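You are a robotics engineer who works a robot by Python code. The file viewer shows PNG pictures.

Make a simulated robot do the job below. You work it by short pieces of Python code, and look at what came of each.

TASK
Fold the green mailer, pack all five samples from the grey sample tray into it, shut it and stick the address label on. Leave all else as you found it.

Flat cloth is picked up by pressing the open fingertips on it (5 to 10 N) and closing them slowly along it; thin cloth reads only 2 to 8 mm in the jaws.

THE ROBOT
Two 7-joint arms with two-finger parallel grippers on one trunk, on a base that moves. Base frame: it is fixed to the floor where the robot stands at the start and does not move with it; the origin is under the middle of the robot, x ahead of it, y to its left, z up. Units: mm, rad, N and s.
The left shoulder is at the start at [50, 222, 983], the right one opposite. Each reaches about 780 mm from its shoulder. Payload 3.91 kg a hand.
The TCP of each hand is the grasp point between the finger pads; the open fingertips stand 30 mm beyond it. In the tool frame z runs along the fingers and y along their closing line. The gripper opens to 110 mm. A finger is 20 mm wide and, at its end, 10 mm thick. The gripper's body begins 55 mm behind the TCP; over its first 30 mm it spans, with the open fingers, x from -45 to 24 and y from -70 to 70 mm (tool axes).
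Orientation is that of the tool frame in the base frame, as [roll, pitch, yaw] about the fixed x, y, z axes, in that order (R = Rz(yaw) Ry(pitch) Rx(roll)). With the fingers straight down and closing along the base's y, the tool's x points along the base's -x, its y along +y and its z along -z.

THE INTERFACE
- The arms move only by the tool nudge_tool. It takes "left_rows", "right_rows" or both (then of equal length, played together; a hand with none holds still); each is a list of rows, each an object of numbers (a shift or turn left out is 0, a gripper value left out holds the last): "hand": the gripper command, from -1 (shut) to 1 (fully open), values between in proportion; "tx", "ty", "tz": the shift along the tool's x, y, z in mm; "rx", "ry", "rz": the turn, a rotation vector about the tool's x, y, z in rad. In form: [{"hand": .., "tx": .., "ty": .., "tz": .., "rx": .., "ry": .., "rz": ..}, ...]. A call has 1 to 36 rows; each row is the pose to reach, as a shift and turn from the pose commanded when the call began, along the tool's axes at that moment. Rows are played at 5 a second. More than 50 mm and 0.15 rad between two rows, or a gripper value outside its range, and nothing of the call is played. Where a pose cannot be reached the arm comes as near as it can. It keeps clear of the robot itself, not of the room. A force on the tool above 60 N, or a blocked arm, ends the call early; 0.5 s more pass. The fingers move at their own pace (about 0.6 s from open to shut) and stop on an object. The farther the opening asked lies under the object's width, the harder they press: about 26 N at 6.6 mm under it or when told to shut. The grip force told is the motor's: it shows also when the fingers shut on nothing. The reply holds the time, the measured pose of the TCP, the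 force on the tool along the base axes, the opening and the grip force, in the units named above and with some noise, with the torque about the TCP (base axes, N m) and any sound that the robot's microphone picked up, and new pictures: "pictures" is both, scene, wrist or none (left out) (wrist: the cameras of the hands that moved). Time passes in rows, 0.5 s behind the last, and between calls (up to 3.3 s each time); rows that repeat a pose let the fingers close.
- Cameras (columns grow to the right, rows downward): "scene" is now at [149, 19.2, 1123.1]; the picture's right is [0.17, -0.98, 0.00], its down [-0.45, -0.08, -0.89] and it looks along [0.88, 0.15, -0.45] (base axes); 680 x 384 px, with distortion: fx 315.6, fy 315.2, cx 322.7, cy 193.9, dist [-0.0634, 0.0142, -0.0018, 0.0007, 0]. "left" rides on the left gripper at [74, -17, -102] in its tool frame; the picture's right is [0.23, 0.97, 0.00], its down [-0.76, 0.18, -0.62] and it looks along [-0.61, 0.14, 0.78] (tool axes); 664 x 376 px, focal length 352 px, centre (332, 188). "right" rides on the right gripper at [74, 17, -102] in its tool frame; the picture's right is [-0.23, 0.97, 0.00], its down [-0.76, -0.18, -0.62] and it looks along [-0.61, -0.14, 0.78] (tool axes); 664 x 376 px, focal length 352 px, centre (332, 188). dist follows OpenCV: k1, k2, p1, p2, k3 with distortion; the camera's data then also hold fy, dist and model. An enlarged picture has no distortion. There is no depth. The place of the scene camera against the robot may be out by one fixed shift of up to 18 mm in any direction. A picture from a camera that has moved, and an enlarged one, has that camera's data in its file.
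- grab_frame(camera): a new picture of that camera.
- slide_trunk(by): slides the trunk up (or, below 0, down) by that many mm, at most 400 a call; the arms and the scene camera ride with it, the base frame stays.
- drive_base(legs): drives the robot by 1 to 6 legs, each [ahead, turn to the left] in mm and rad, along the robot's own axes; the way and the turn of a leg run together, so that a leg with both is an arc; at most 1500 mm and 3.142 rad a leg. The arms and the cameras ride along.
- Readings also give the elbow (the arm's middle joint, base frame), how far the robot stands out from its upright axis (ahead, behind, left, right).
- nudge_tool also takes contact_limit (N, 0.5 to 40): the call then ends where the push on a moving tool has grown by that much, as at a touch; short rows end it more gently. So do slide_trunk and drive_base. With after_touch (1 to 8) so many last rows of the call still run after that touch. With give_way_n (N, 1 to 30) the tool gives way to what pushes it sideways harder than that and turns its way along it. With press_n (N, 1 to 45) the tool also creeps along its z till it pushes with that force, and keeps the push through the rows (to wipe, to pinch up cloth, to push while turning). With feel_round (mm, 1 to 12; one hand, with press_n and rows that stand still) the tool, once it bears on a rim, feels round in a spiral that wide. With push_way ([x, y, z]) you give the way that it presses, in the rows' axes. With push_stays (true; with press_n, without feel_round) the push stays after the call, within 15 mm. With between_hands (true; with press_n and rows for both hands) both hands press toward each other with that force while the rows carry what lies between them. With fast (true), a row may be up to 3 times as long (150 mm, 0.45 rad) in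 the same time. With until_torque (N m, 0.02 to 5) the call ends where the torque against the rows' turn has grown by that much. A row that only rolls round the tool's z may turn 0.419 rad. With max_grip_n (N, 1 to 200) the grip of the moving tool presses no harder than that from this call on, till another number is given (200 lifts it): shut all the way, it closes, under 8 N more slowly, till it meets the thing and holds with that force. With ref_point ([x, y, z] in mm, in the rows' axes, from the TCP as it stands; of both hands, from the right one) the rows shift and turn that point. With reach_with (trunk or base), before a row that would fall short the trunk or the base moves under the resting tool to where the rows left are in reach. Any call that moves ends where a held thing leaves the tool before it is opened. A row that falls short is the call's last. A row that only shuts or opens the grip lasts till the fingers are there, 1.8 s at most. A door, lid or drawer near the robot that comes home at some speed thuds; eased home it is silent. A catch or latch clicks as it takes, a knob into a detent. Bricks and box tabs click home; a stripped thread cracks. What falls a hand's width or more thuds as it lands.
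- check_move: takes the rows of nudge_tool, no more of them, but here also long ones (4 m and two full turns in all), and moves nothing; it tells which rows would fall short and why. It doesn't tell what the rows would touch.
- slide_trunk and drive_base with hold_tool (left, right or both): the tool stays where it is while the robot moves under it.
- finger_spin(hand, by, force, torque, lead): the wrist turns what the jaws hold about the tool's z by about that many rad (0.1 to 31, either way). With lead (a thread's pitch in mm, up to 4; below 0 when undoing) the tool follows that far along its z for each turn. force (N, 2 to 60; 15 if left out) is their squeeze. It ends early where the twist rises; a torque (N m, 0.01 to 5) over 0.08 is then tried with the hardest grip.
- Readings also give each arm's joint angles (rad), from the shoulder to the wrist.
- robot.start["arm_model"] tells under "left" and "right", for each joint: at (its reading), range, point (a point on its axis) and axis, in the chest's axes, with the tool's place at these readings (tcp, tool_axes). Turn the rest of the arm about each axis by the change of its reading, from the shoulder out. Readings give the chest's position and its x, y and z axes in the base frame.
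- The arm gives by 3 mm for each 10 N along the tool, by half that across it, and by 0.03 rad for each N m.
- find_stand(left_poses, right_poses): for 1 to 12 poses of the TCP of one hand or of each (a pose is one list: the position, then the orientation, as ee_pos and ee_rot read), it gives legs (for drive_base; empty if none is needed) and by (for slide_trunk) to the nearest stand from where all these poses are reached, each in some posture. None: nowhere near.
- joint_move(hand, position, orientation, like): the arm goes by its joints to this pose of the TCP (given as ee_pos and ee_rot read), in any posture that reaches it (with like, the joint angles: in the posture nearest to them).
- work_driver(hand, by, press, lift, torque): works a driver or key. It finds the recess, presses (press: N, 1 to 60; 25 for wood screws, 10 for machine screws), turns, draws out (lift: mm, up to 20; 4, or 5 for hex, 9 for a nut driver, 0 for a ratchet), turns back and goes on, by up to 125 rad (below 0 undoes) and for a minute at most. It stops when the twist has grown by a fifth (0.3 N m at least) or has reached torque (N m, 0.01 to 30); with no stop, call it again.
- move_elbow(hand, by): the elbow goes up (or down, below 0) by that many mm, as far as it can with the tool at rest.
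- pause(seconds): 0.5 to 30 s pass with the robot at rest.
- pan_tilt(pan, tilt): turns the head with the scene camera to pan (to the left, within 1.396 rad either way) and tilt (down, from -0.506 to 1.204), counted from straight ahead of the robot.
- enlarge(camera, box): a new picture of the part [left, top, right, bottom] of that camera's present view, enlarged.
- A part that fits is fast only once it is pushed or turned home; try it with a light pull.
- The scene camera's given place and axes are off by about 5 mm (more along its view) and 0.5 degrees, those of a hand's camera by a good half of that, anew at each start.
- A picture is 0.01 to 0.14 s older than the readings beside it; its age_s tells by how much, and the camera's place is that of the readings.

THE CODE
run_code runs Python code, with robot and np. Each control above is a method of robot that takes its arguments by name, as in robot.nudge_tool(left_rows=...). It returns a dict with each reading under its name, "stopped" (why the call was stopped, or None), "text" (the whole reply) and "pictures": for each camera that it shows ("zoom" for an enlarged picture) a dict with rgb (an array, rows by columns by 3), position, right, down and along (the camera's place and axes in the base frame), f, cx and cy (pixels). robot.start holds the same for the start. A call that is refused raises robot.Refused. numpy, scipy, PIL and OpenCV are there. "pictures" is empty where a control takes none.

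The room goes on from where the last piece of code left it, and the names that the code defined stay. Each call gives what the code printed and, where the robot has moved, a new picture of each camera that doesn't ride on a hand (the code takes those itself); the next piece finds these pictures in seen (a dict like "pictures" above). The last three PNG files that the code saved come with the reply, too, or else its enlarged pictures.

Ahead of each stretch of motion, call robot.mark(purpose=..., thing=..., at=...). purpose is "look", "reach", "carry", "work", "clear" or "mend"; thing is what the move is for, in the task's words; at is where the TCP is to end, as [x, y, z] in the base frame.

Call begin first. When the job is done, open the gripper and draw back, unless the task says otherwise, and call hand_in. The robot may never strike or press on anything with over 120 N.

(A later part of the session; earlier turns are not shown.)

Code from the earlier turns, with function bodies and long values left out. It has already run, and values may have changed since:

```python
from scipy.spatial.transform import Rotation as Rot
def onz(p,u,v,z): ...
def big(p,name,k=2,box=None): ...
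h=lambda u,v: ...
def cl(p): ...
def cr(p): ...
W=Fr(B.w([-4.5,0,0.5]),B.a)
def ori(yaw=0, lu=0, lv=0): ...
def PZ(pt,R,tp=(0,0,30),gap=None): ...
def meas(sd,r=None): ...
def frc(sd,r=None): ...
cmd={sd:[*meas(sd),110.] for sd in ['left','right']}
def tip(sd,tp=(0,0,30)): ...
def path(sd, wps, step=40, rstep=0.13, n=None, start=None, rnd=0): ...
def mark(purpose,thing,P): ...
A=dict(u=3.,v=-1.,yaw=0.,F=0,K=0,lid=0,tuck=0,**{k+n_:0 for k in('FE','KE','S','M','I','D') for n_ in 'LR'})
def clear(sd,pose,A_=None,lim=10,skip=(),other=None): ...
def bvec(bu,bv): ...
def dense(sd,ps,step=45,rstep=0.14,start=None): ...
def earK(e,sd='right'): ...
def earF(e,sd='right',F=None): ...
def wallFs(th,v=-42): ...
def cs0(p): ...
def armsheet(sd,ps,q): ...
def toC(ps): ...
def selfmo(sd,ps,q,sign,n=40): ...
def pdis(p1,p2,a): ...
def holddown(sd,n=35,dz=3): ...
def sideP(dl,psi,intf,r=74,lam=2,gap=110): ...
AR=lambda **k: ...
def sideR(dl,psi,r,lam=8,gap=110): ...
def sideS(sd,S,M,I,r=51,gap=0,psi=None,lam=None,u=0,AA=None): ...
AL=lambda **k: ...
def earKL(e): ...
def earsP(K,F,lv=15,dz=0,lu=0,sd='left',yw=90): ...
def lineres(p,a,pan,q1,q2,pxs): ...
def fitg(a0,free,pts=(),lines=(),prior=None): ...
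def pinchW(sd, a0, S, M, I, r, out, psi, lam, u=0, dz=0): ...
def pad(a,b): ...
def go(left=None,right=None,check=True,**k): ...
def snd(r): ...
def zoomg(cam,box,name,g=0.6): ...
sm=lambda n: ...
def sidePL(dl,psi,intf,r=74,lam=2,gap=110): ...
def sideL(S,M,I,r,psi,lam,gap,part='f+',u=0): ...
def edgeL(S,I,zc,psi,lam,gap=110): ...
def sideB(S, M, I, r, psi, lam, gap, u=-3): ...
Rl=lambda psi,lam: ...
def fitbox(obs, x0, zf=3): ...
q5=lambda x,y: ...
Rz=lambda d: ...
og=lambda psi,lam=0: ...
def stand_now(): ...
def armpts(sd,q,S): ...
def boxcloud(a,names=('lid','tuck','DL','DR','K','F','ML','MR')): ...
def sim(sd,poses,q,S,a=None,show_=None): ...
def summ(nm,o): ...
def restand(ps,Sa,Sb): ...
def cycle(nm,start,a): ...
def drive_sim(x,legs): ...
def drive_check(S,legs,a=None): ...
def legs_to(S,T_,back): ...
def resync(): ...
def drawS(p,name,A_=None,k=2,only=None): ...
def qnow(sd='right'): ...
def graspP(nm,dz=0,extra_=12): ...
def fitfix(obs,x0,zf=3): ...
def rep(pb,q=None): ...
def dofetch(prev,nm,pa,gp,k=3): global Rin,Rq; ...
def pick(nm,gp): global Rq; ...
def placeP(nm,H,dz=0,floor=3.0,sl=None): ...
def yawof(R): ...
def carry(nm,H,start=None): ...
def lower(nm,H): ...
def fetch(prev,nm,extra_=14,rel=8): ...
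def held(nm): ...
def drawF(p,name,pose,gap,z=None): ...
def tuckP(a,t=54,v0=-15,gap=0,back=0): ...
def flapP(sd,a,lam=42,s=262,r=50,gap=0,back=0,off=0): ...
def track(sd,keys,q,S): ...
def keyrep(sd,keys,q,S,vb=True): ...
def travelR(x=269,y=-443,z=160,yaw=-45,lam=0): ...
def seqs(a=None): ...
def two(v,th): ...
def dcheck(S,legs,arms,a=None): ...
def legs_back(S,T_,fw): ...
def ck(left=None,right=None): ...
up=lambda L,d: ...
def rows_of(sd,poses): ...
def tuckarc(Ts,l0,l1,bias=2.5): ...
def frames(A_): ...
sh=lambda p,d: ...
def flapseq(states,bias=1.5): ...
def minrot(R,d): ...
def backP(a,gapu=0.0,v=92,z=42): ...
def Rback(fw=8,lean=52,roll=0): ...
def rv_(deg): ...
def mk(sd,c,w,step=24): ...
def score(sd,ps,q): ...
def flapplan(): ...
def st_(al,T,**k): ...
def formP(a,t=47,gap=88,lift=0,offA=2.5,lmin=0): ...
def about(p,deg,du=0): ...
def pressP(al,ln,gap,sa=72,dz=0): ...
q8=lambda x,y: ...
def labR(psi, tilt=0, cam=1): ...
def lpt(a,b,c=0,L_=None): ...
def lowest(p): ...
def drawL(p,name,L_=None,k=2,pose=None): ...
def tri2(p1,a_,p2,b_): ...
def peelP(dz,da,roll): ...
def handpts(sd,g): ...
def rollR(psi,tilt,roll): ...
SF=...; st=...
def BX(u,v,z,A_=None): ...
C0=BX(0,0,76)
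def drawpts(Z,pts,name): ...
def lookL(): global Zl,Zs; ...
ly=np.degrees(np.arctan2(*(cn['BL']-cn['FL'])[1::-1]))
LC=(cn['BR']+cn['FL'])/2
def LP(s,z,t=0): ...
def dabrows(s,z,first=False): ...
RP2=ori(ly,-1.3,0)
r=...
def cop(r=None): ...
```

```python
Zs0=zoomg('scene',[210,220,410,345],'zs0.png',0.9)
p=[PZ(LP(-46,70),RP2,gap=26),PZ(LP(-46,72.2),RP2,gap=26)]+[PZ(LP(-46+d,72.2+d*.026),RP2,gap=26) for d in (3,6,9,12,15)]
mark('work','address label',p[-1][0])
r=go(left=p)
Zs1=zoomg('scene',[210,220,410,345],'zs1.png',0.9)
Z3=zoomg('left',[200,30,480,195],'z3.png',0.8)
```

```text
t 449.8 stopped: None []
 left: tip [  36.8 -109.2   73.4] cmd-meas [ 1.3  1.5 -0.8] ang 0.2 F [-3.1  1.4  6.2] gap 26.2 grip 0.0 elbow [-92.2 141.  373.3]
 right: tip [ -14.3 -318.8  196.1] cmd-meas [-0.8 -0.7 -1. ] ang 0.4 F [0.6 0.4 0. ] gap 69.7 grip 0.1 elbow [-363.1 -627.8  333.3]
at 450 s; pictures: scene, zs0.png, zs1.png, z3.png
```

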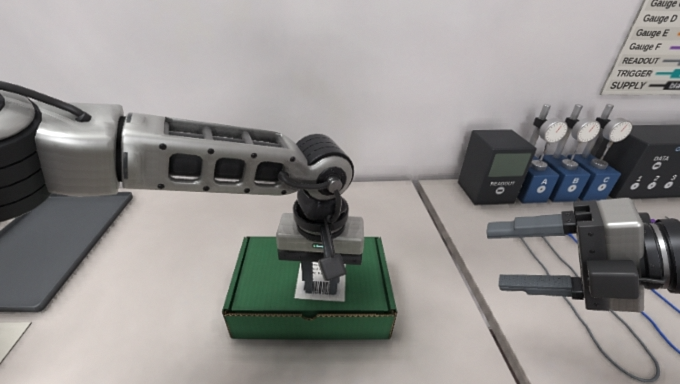

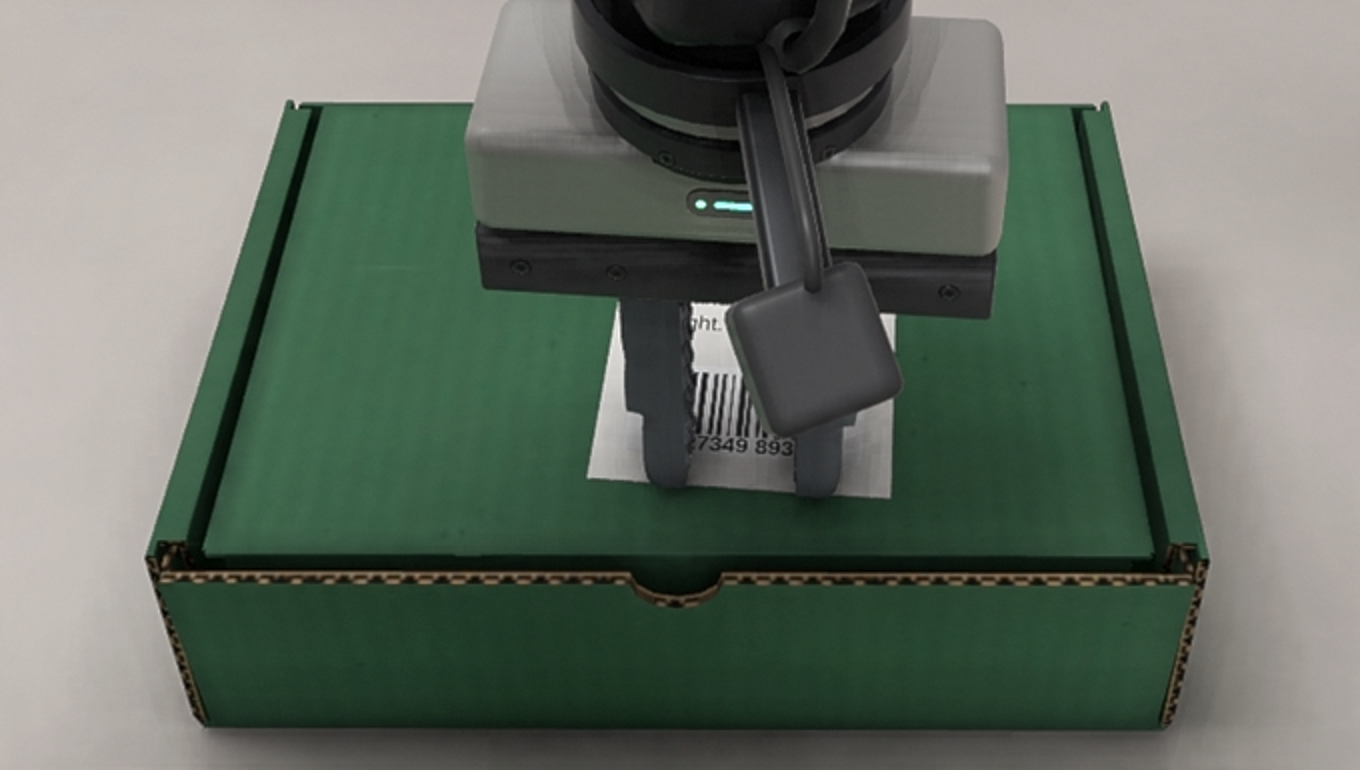

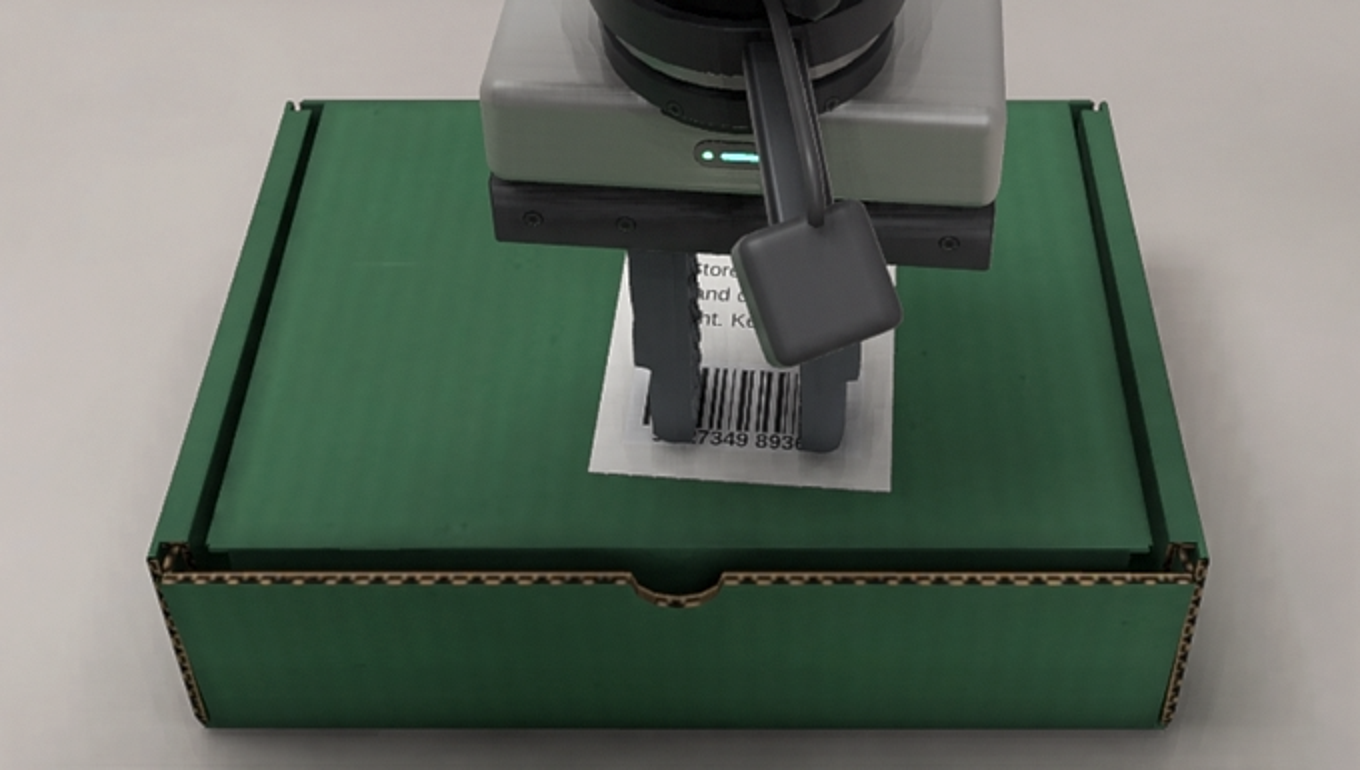

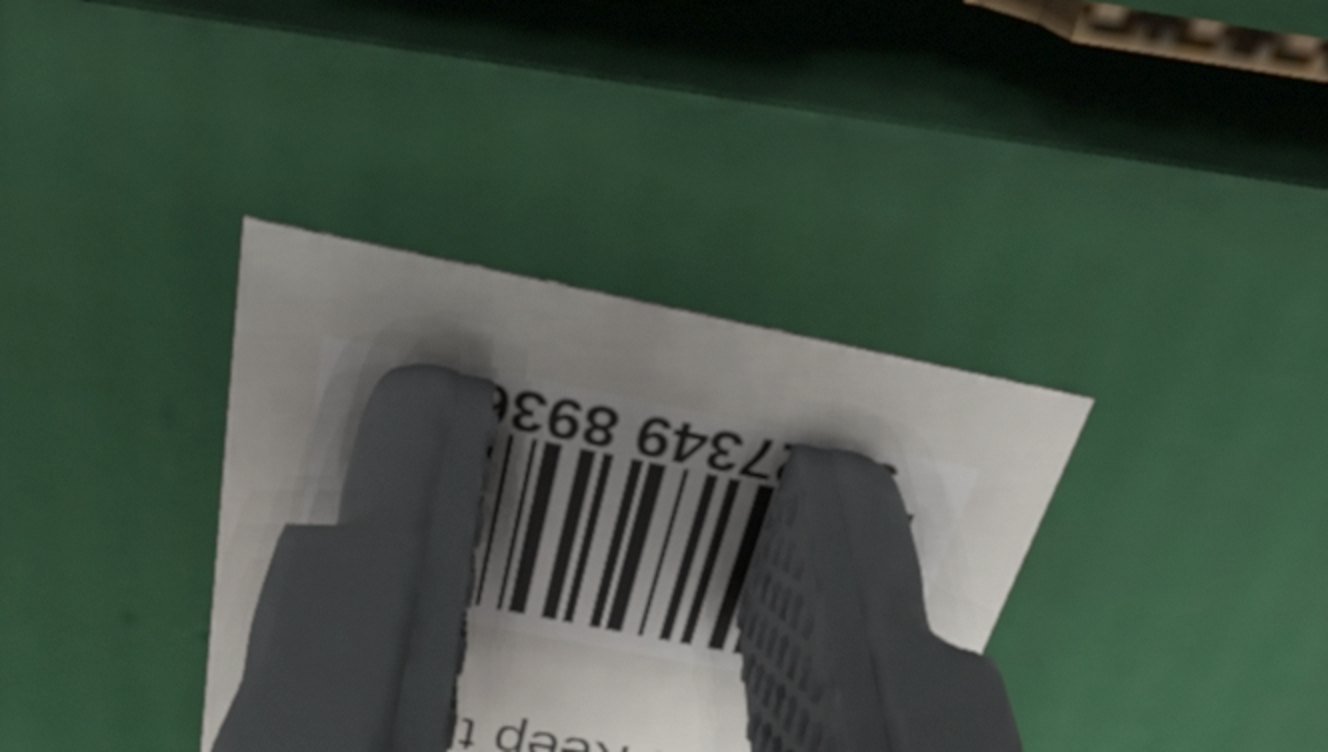

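```python
c=cmd['left']
p=[(np.r_[c[0][:2],110.],RP2,26)]
p+=path('left',[PZ(LP(-15,88),RP2,gap=30),PZ(LP(36,87),RP2,gap=46),PZ(LP(45,80),RP2,gap=46)],n=5,start=p[-1],rnd=0.1)+[PZ(LP(45,76),RP2,gap=46)]
mark('work','address label',PZ(LP(-45,74),RP2)[0])
go(left=p)
p=[PZ(LP(45,76),RP2)]*4+[PZ(LP(s,76+(s-45)*.026),RP2) for s in np.linspace(45,-46,14)[1:]]
r=go(left=p,press_n=14); print([l for l in r['text'].split('\n') if 'left_mean' in l or 'sound' in l], cop())
Zs1=zoomg('scene',[210,220,410,345],'zs1.png',0.9)
Z3=zoomg('left',[200,30,480,195],'z3.png',0.8)
```

```text
t 451.7 stopped: None []
 left: tip [ 114.4 -114.    75.7] cmd-meas [-0.4  0.7  0.3] ang 0.1 F [ 0.5 -0.2  1.4] gap 45.9 grip 0.4 elbow [-85.9  87.4 351.9]
 right: tip [ -14.7 -319.7  195.3] cmd-meas [-0.4  0.1 -0.2] ang 0.4 F [-0.5 -0.3  0. ] gap 69.7 grip 0.2 elbow [-363.1 -627.8  333.3]
t 455.5 stopped: None []
 left: tip [  27.2 -107.7   75.4] cmd-meas [-2.7  0.6 -7. ] ang 0.0 F [ 6.9 -1.5 15.5] gap 46.2 grip 0.1 elbow [-91.1 145.6 374.7]
 right: tip [ -14.8 -319.6  195.4] cmd-meas [-0.3  0.1 -0.3] ang 0.4 F [-0.5 -0.   0.2] gap 69.7 grip 0.0 elbow [-363.1 -627.8  333.3]
[] (array([-7.4,  6.4]), array([ 6.9, -1.5, 15.5]), array([ 0.1, -0.1, -0. ]))
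at 456 s; pictures: scene, zs1.png, z3.png
```

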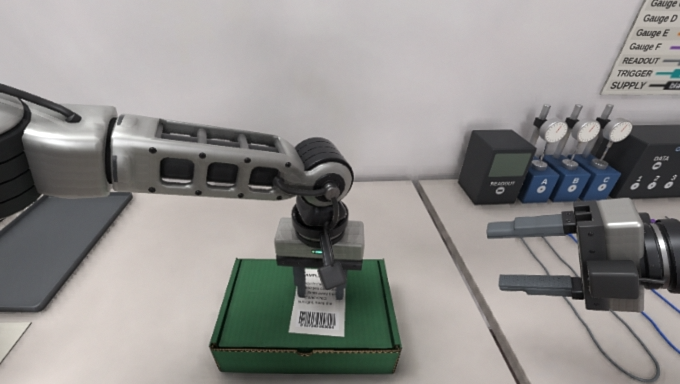

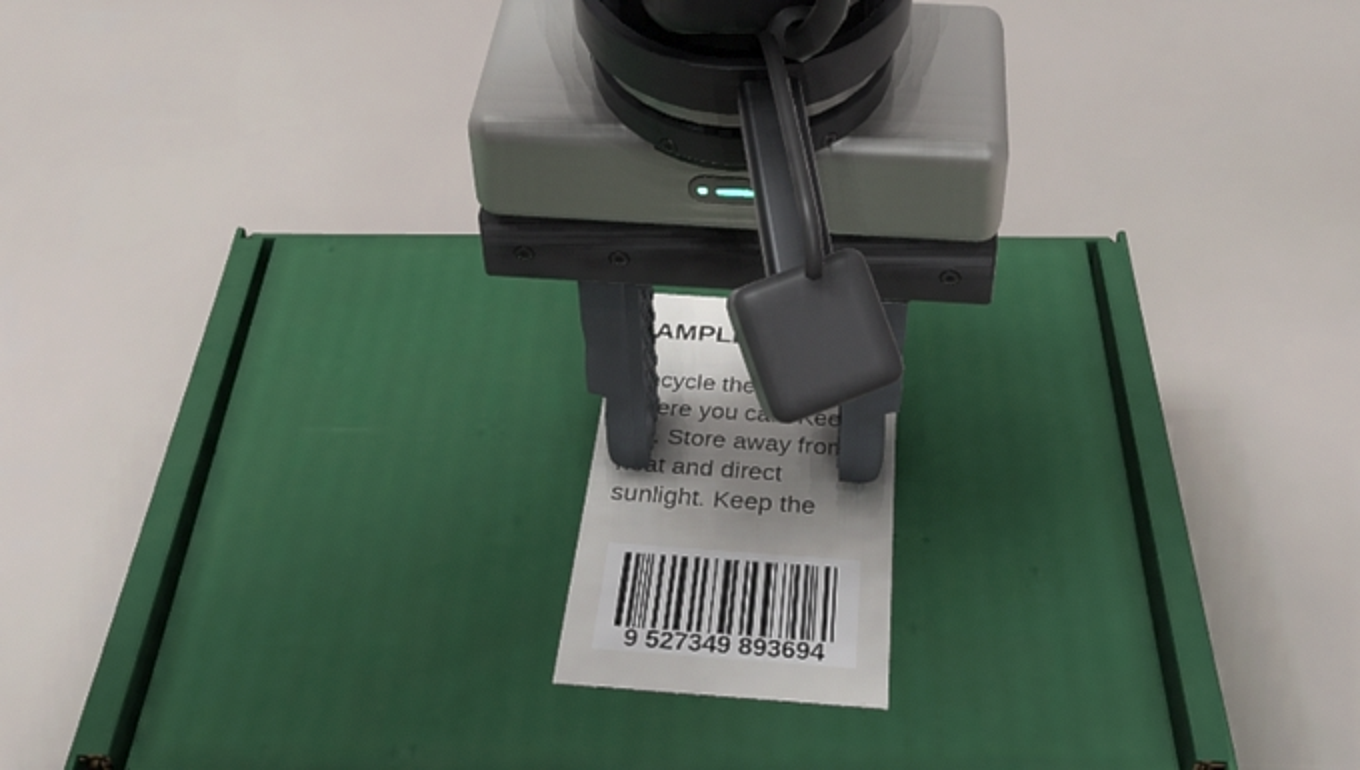

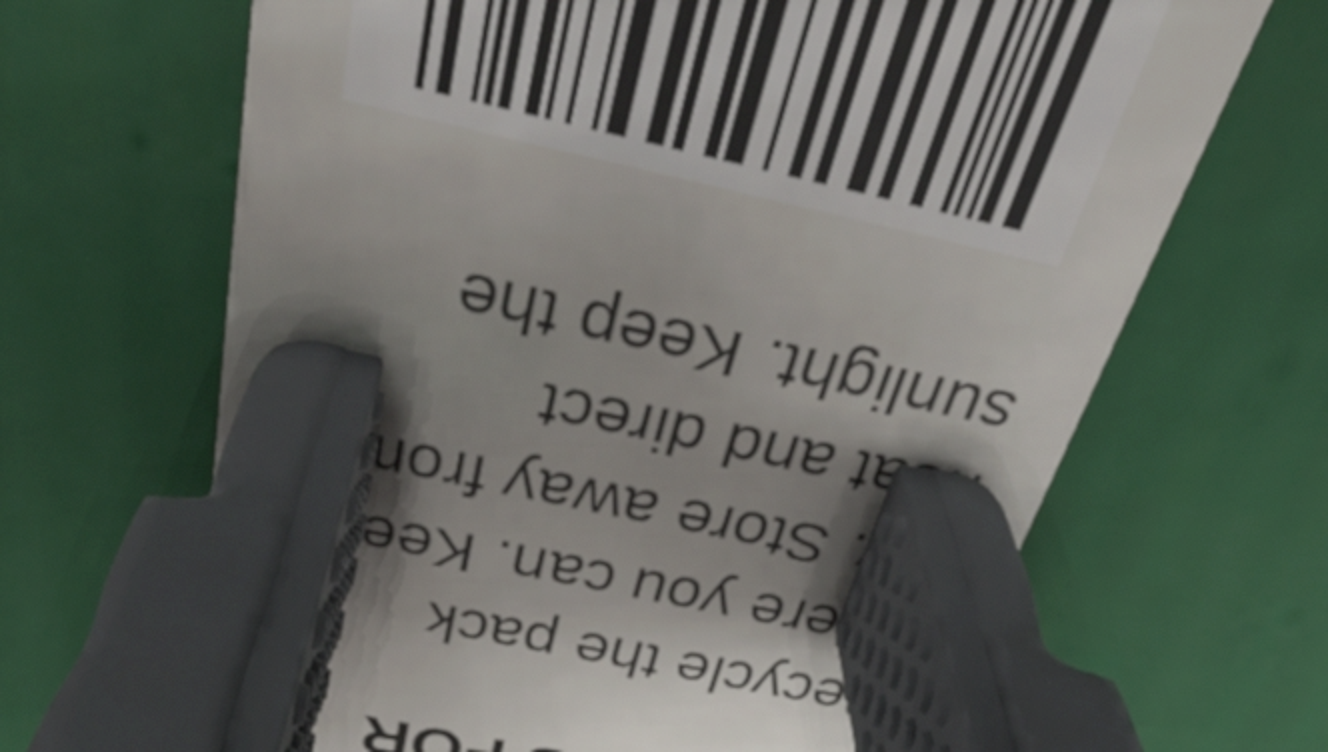

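```python
z74=W.w([0,0,74.5])[2]
FL=W.l(onz(Zs1,*h(554+14,683),z74)); FR=W.l(onz(Zs1,*h(888+14,709),z74))
FL0=W.l(onz(Zs0,*h(587+14,478),z74)); FR0=W.l(onz(Zs0,*h(891+14,498),z74))
d=(FL+FR-FL0-FR0)/2; print(FL,FR,d,np.degrees(np.arctan2(*(FL-FR)[1::-1])),np.degrees(np.arctan2(*(FL0-FR0)[1::-1])))
LC=LC+d*[1,1,0]; A.update(u=A['u']+d[0],v=A['v']+d[1])
print('finger s,t',Rz(-ly)@(tip('left')-LP(0,0)))
def dabw(s,z,g=46):
    c=cmd['left']; xy=meas('left')[0][:2]
    return [(np.r_[xy,104.],RP2,g),(np.r_[xy,110.5],RP2,g),PZ(LP(s+10,83.5),RP2,gap=g),PZ(LP(s,81),RP2,gap=g),PZ(LP(s,76),RP2,gap=g),PZ(LP(s,(76+z)/2),RP2,gap=g)]+[PZ(LP(s,z),RP2,gap=g)]*3
for s,z in [(-14,66.3),(-43,65.5)]:
    mark('work','address label',PZ(LP(s,75),RP2)[0])
    r=go(left=dabw(s,z),quiet=True); print(s,tip('left'),cop(),[l for l in r['text'].split('\n') if 'left_mean' in l or 'sound' in l])
    if r['stopped'] or frc('left')[2]>28: break
Z3=zoomg('left',[200,30,480,195],'z3.png',0.8)
```

```text
[-37.4 -64.2  74.5] [ -43.2 -138.9   74.5] [-53.7   3.5   0. ] 85.55725415003918 85.85820478002799
finger s,t [11.8 -0.3 75.4]
-14 [  -0.2 -105.1   75.7] (array([10.1, -8.6]), array([-1.7,  2.9, 16.7]), array([-0.1, -0.1, -0.1])) ['left_mean force: [-2.98, 2.59, 15.99]']
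-43 [ -29.4 -102.4   74.5] (array([11.2, -4.2]), array([-2.5,  4. , 16.6]), array([ 0. , -0.1,  0. ])) ['left_mean force: [-3.26, 1.87, 16.54]']
at 459 s; pictures: scene, z3.png
```

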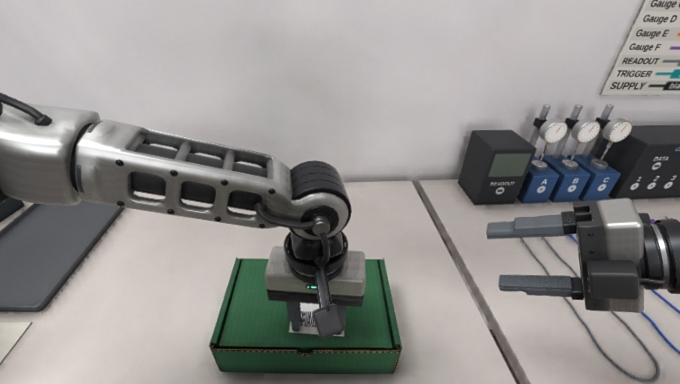

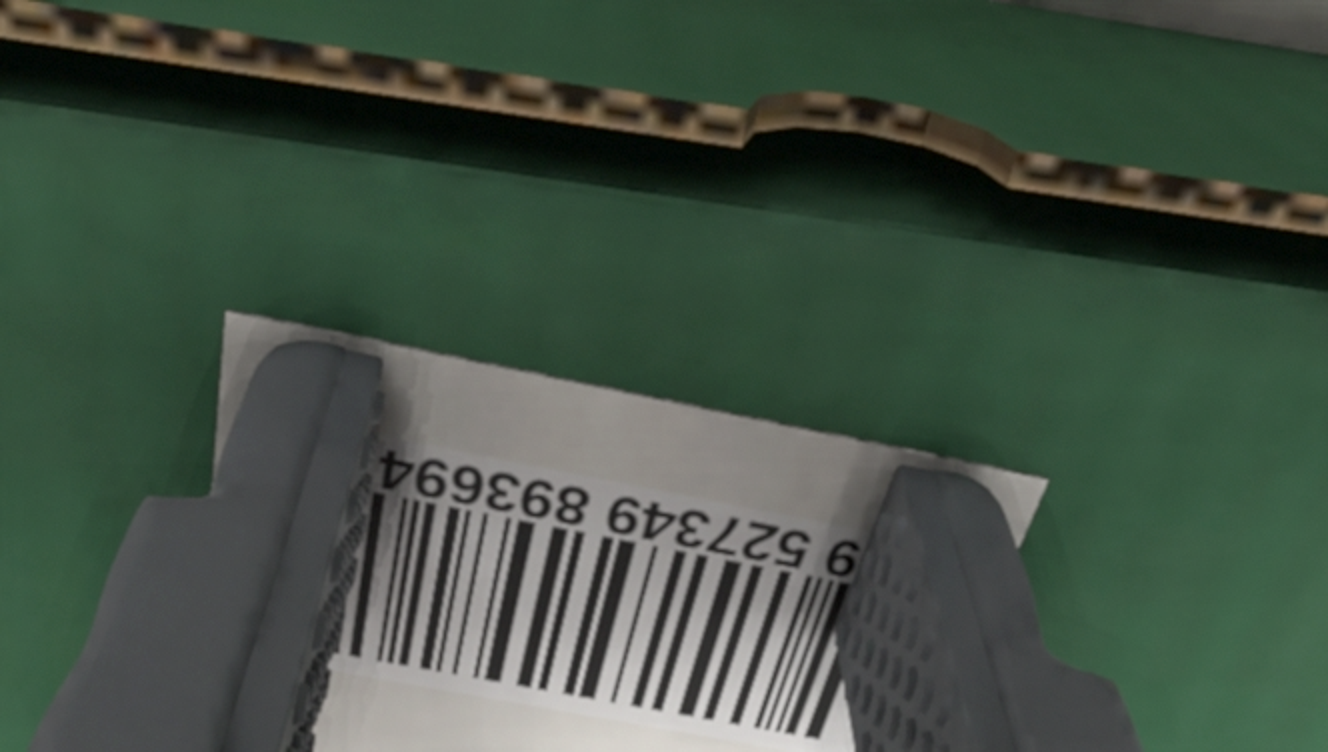

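```python
P=meas('left')[0]
p=[(np.r_[P[:2],110.],RP2,46)]
p+=path('left',[PZ([P[0]-3,P[1]+3,125],RP2,gap=56),PZ([-100,100,215],ori(15),gap=80)],n=8,start=p[-1],rnd=0.8)
summ('l',sim('left',p,qnow('left'),SF,A)); print([clear('left',a,A,other=cmd['right']) for a in p])
mark('clear','green mailer',p[-1][0])
go(left=p)
Zs1=zoomg('scene',[190,240,420,384],'zs1.png',0.9)
pl=cl(robot.grab_frame(camera='left')['pictures']['left']); big(pl,'l.png')
pr=cr(robot.grab_frame(camera='right')['pictures']['right']); big(pr,'r.png')
```

```text
l          err   0.2 sheet  174 box  179 hbox    9 lim 0.32 zmin  250 elbow [-233.  356.  425.] q [2.14, 0.99, -1.83, 2.2, -1.19, 1.58, -1.72]
[['f+-lid 8', 'f--lid 8'], [], [], [], [], [], [], [], []]
t 461.6 stopped: None []
 left: tip [-97.9 100.9 217.4] cmd-meas [-2.5 -0.9 -2.4] ang 0.8 F [-0.3 -0.6  0. ] gap 80.0 grip 0.1 elbow [-235.   354.6  430.6]
 right: tip [ -14.3 -319.2  194.7] cmd-meas [-0.9 -0.5  0.1] ang 0.6 F [0.  0.  0.9] gap 69.7 grip 0.1 elbow [-363.1 -627.8  333.3]
at 462 s; pictures: scene, zs1.png, l.png, r.png
```

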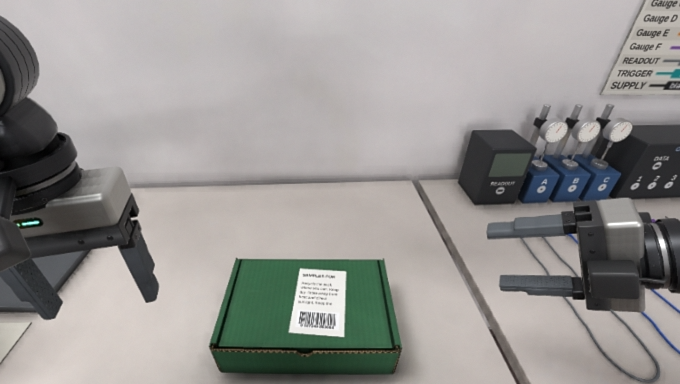

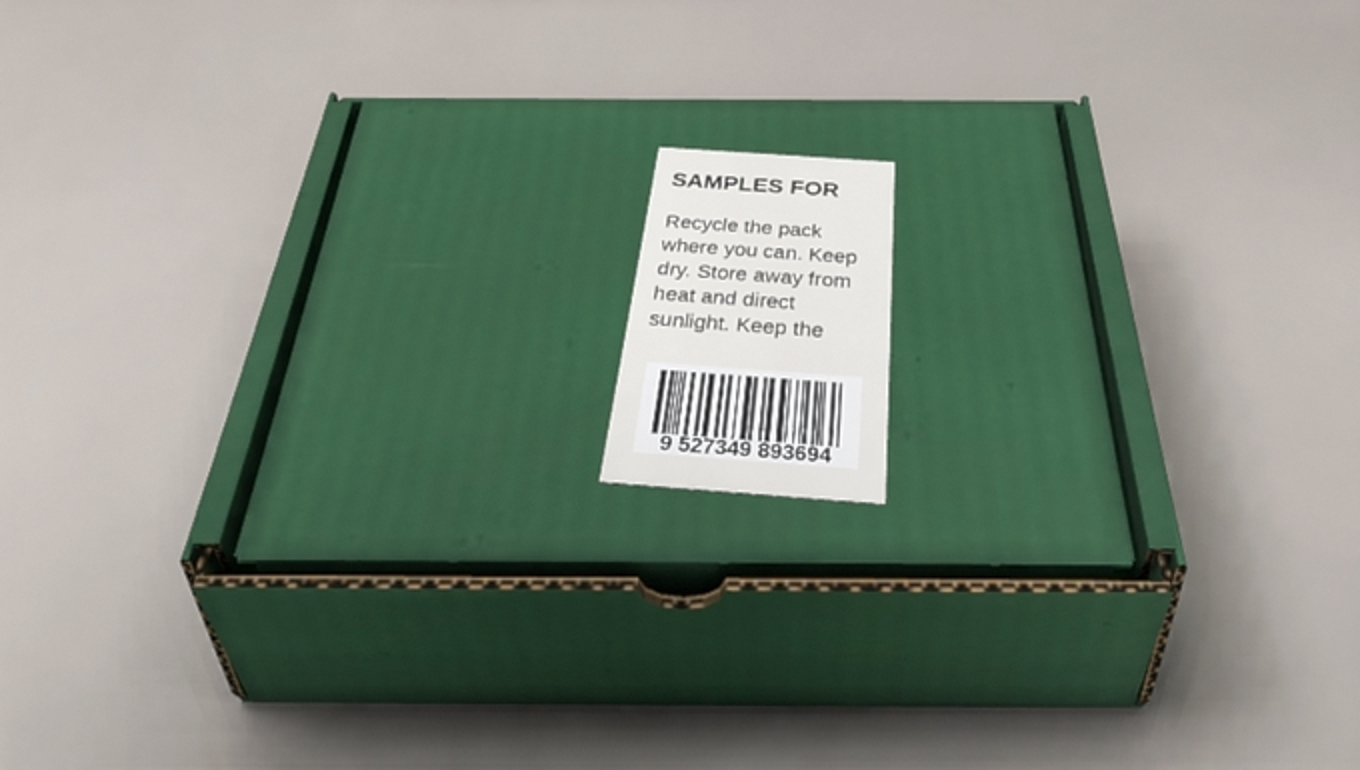

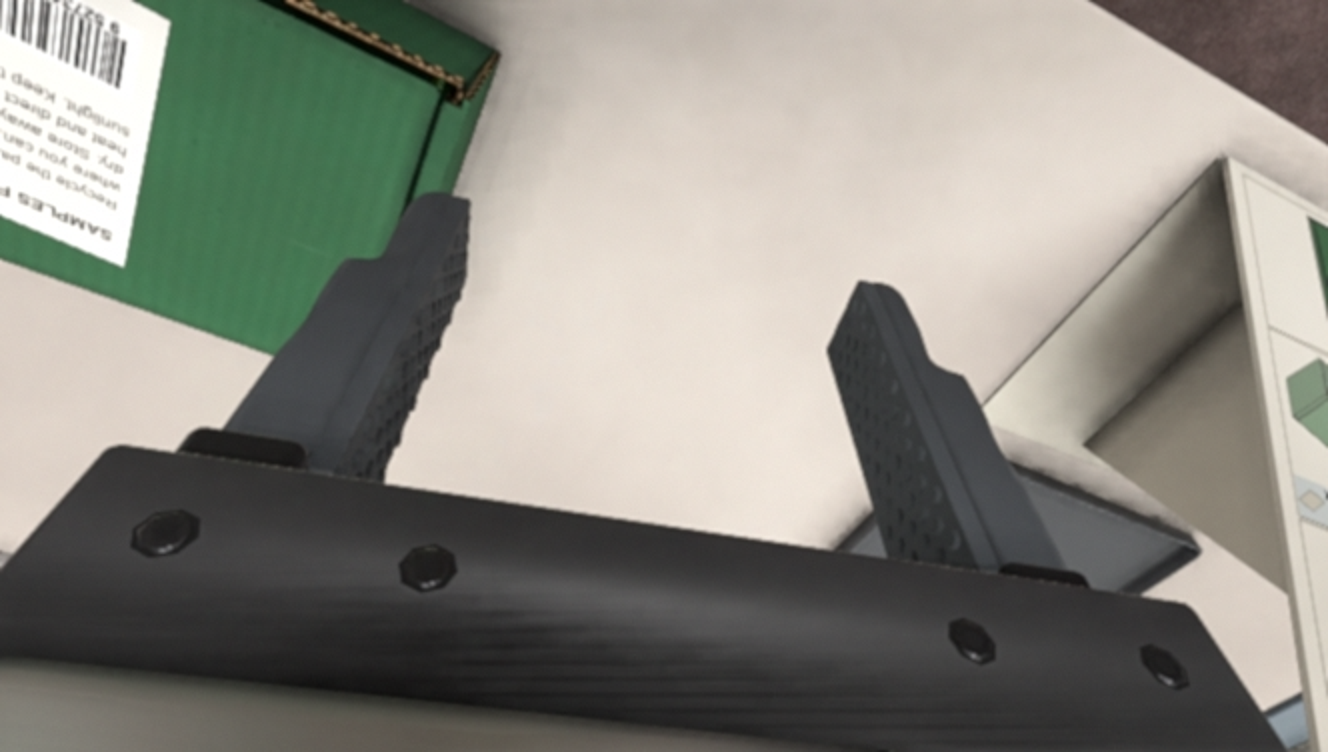

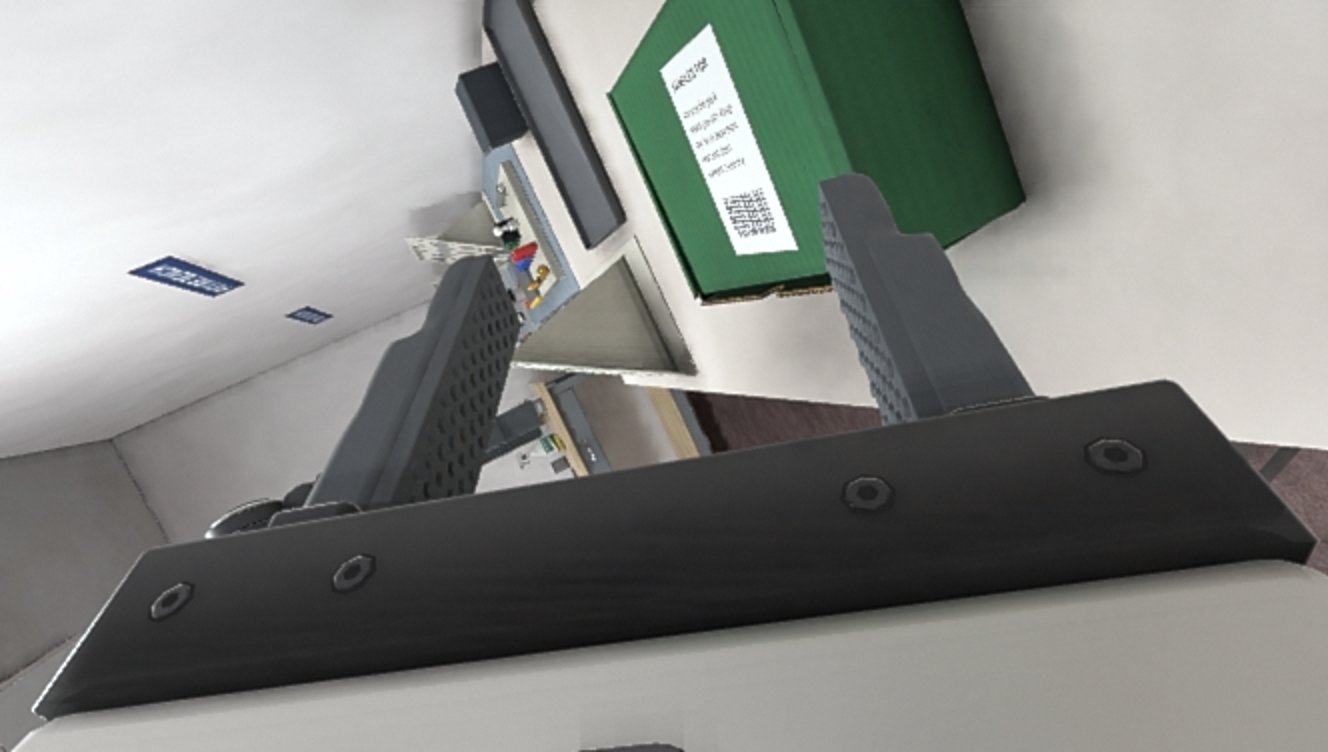

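```python
Z3=zoomg('right',[290,0,450,160],'z3.png',1.0)
Z4=zoomg('scene',[200,325,410,384],'z4.png',0.7)
print(W.l(onz(pl,*h(1150,35),W.w([0,0,0])[2])), A['u'],A['v'])
```

```text
[-203.8  300.5    0. ] 19.768246367292207 -85.5464297513229
at 462 s; pictures: z3.png, z4.png
```

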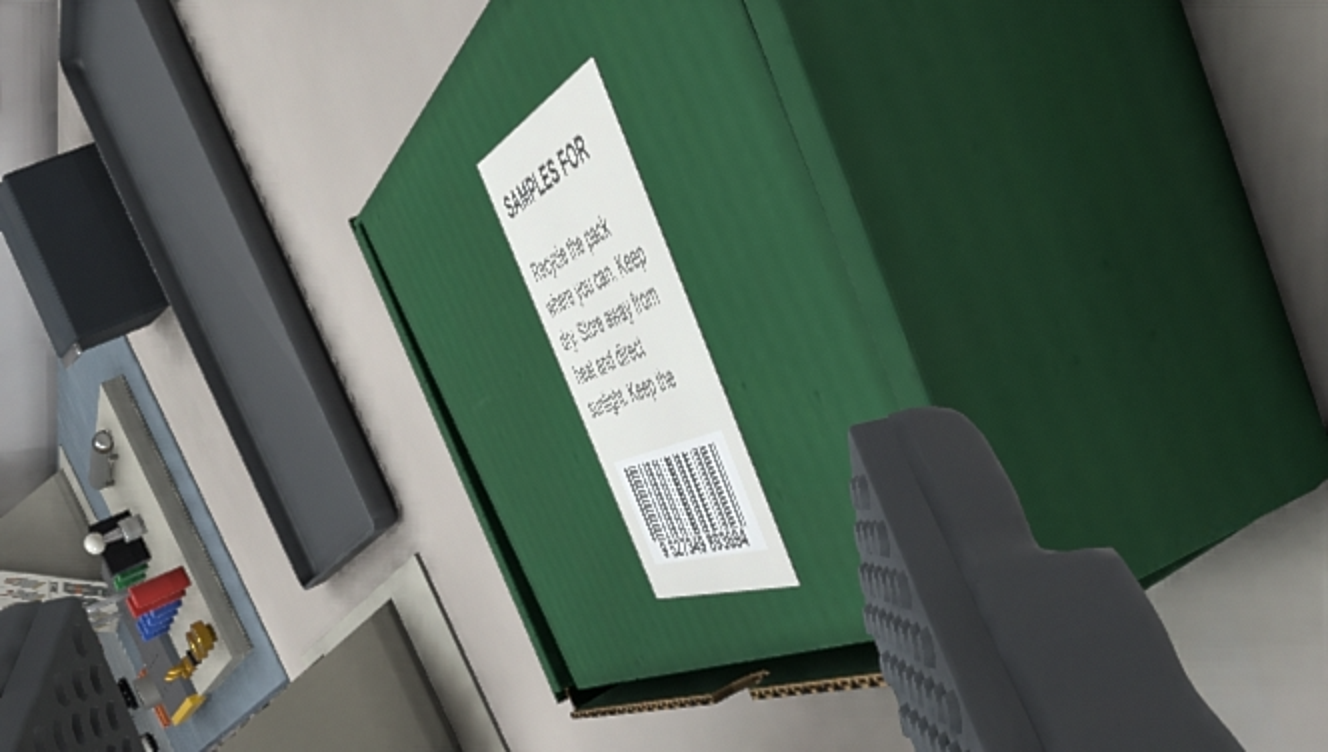

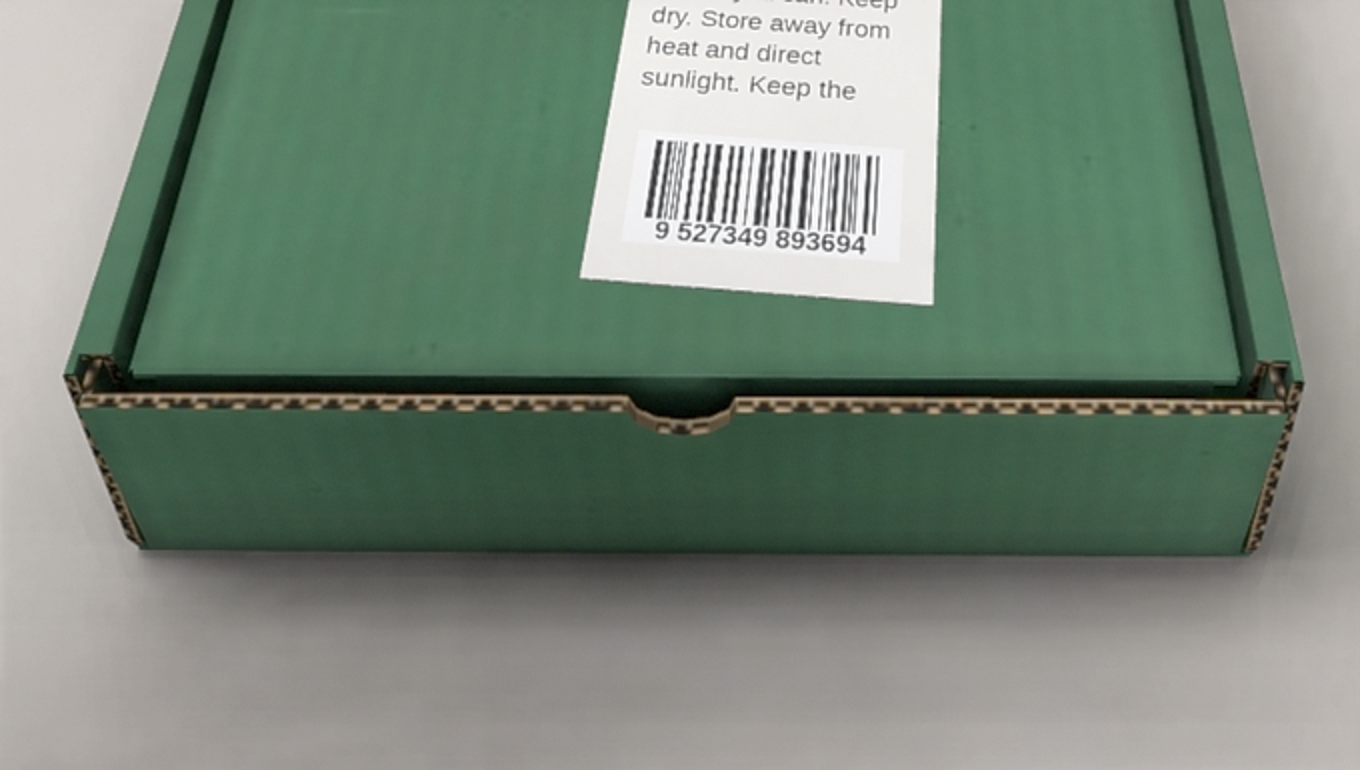

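Request:
hand_in()

```text
Handed in.
```

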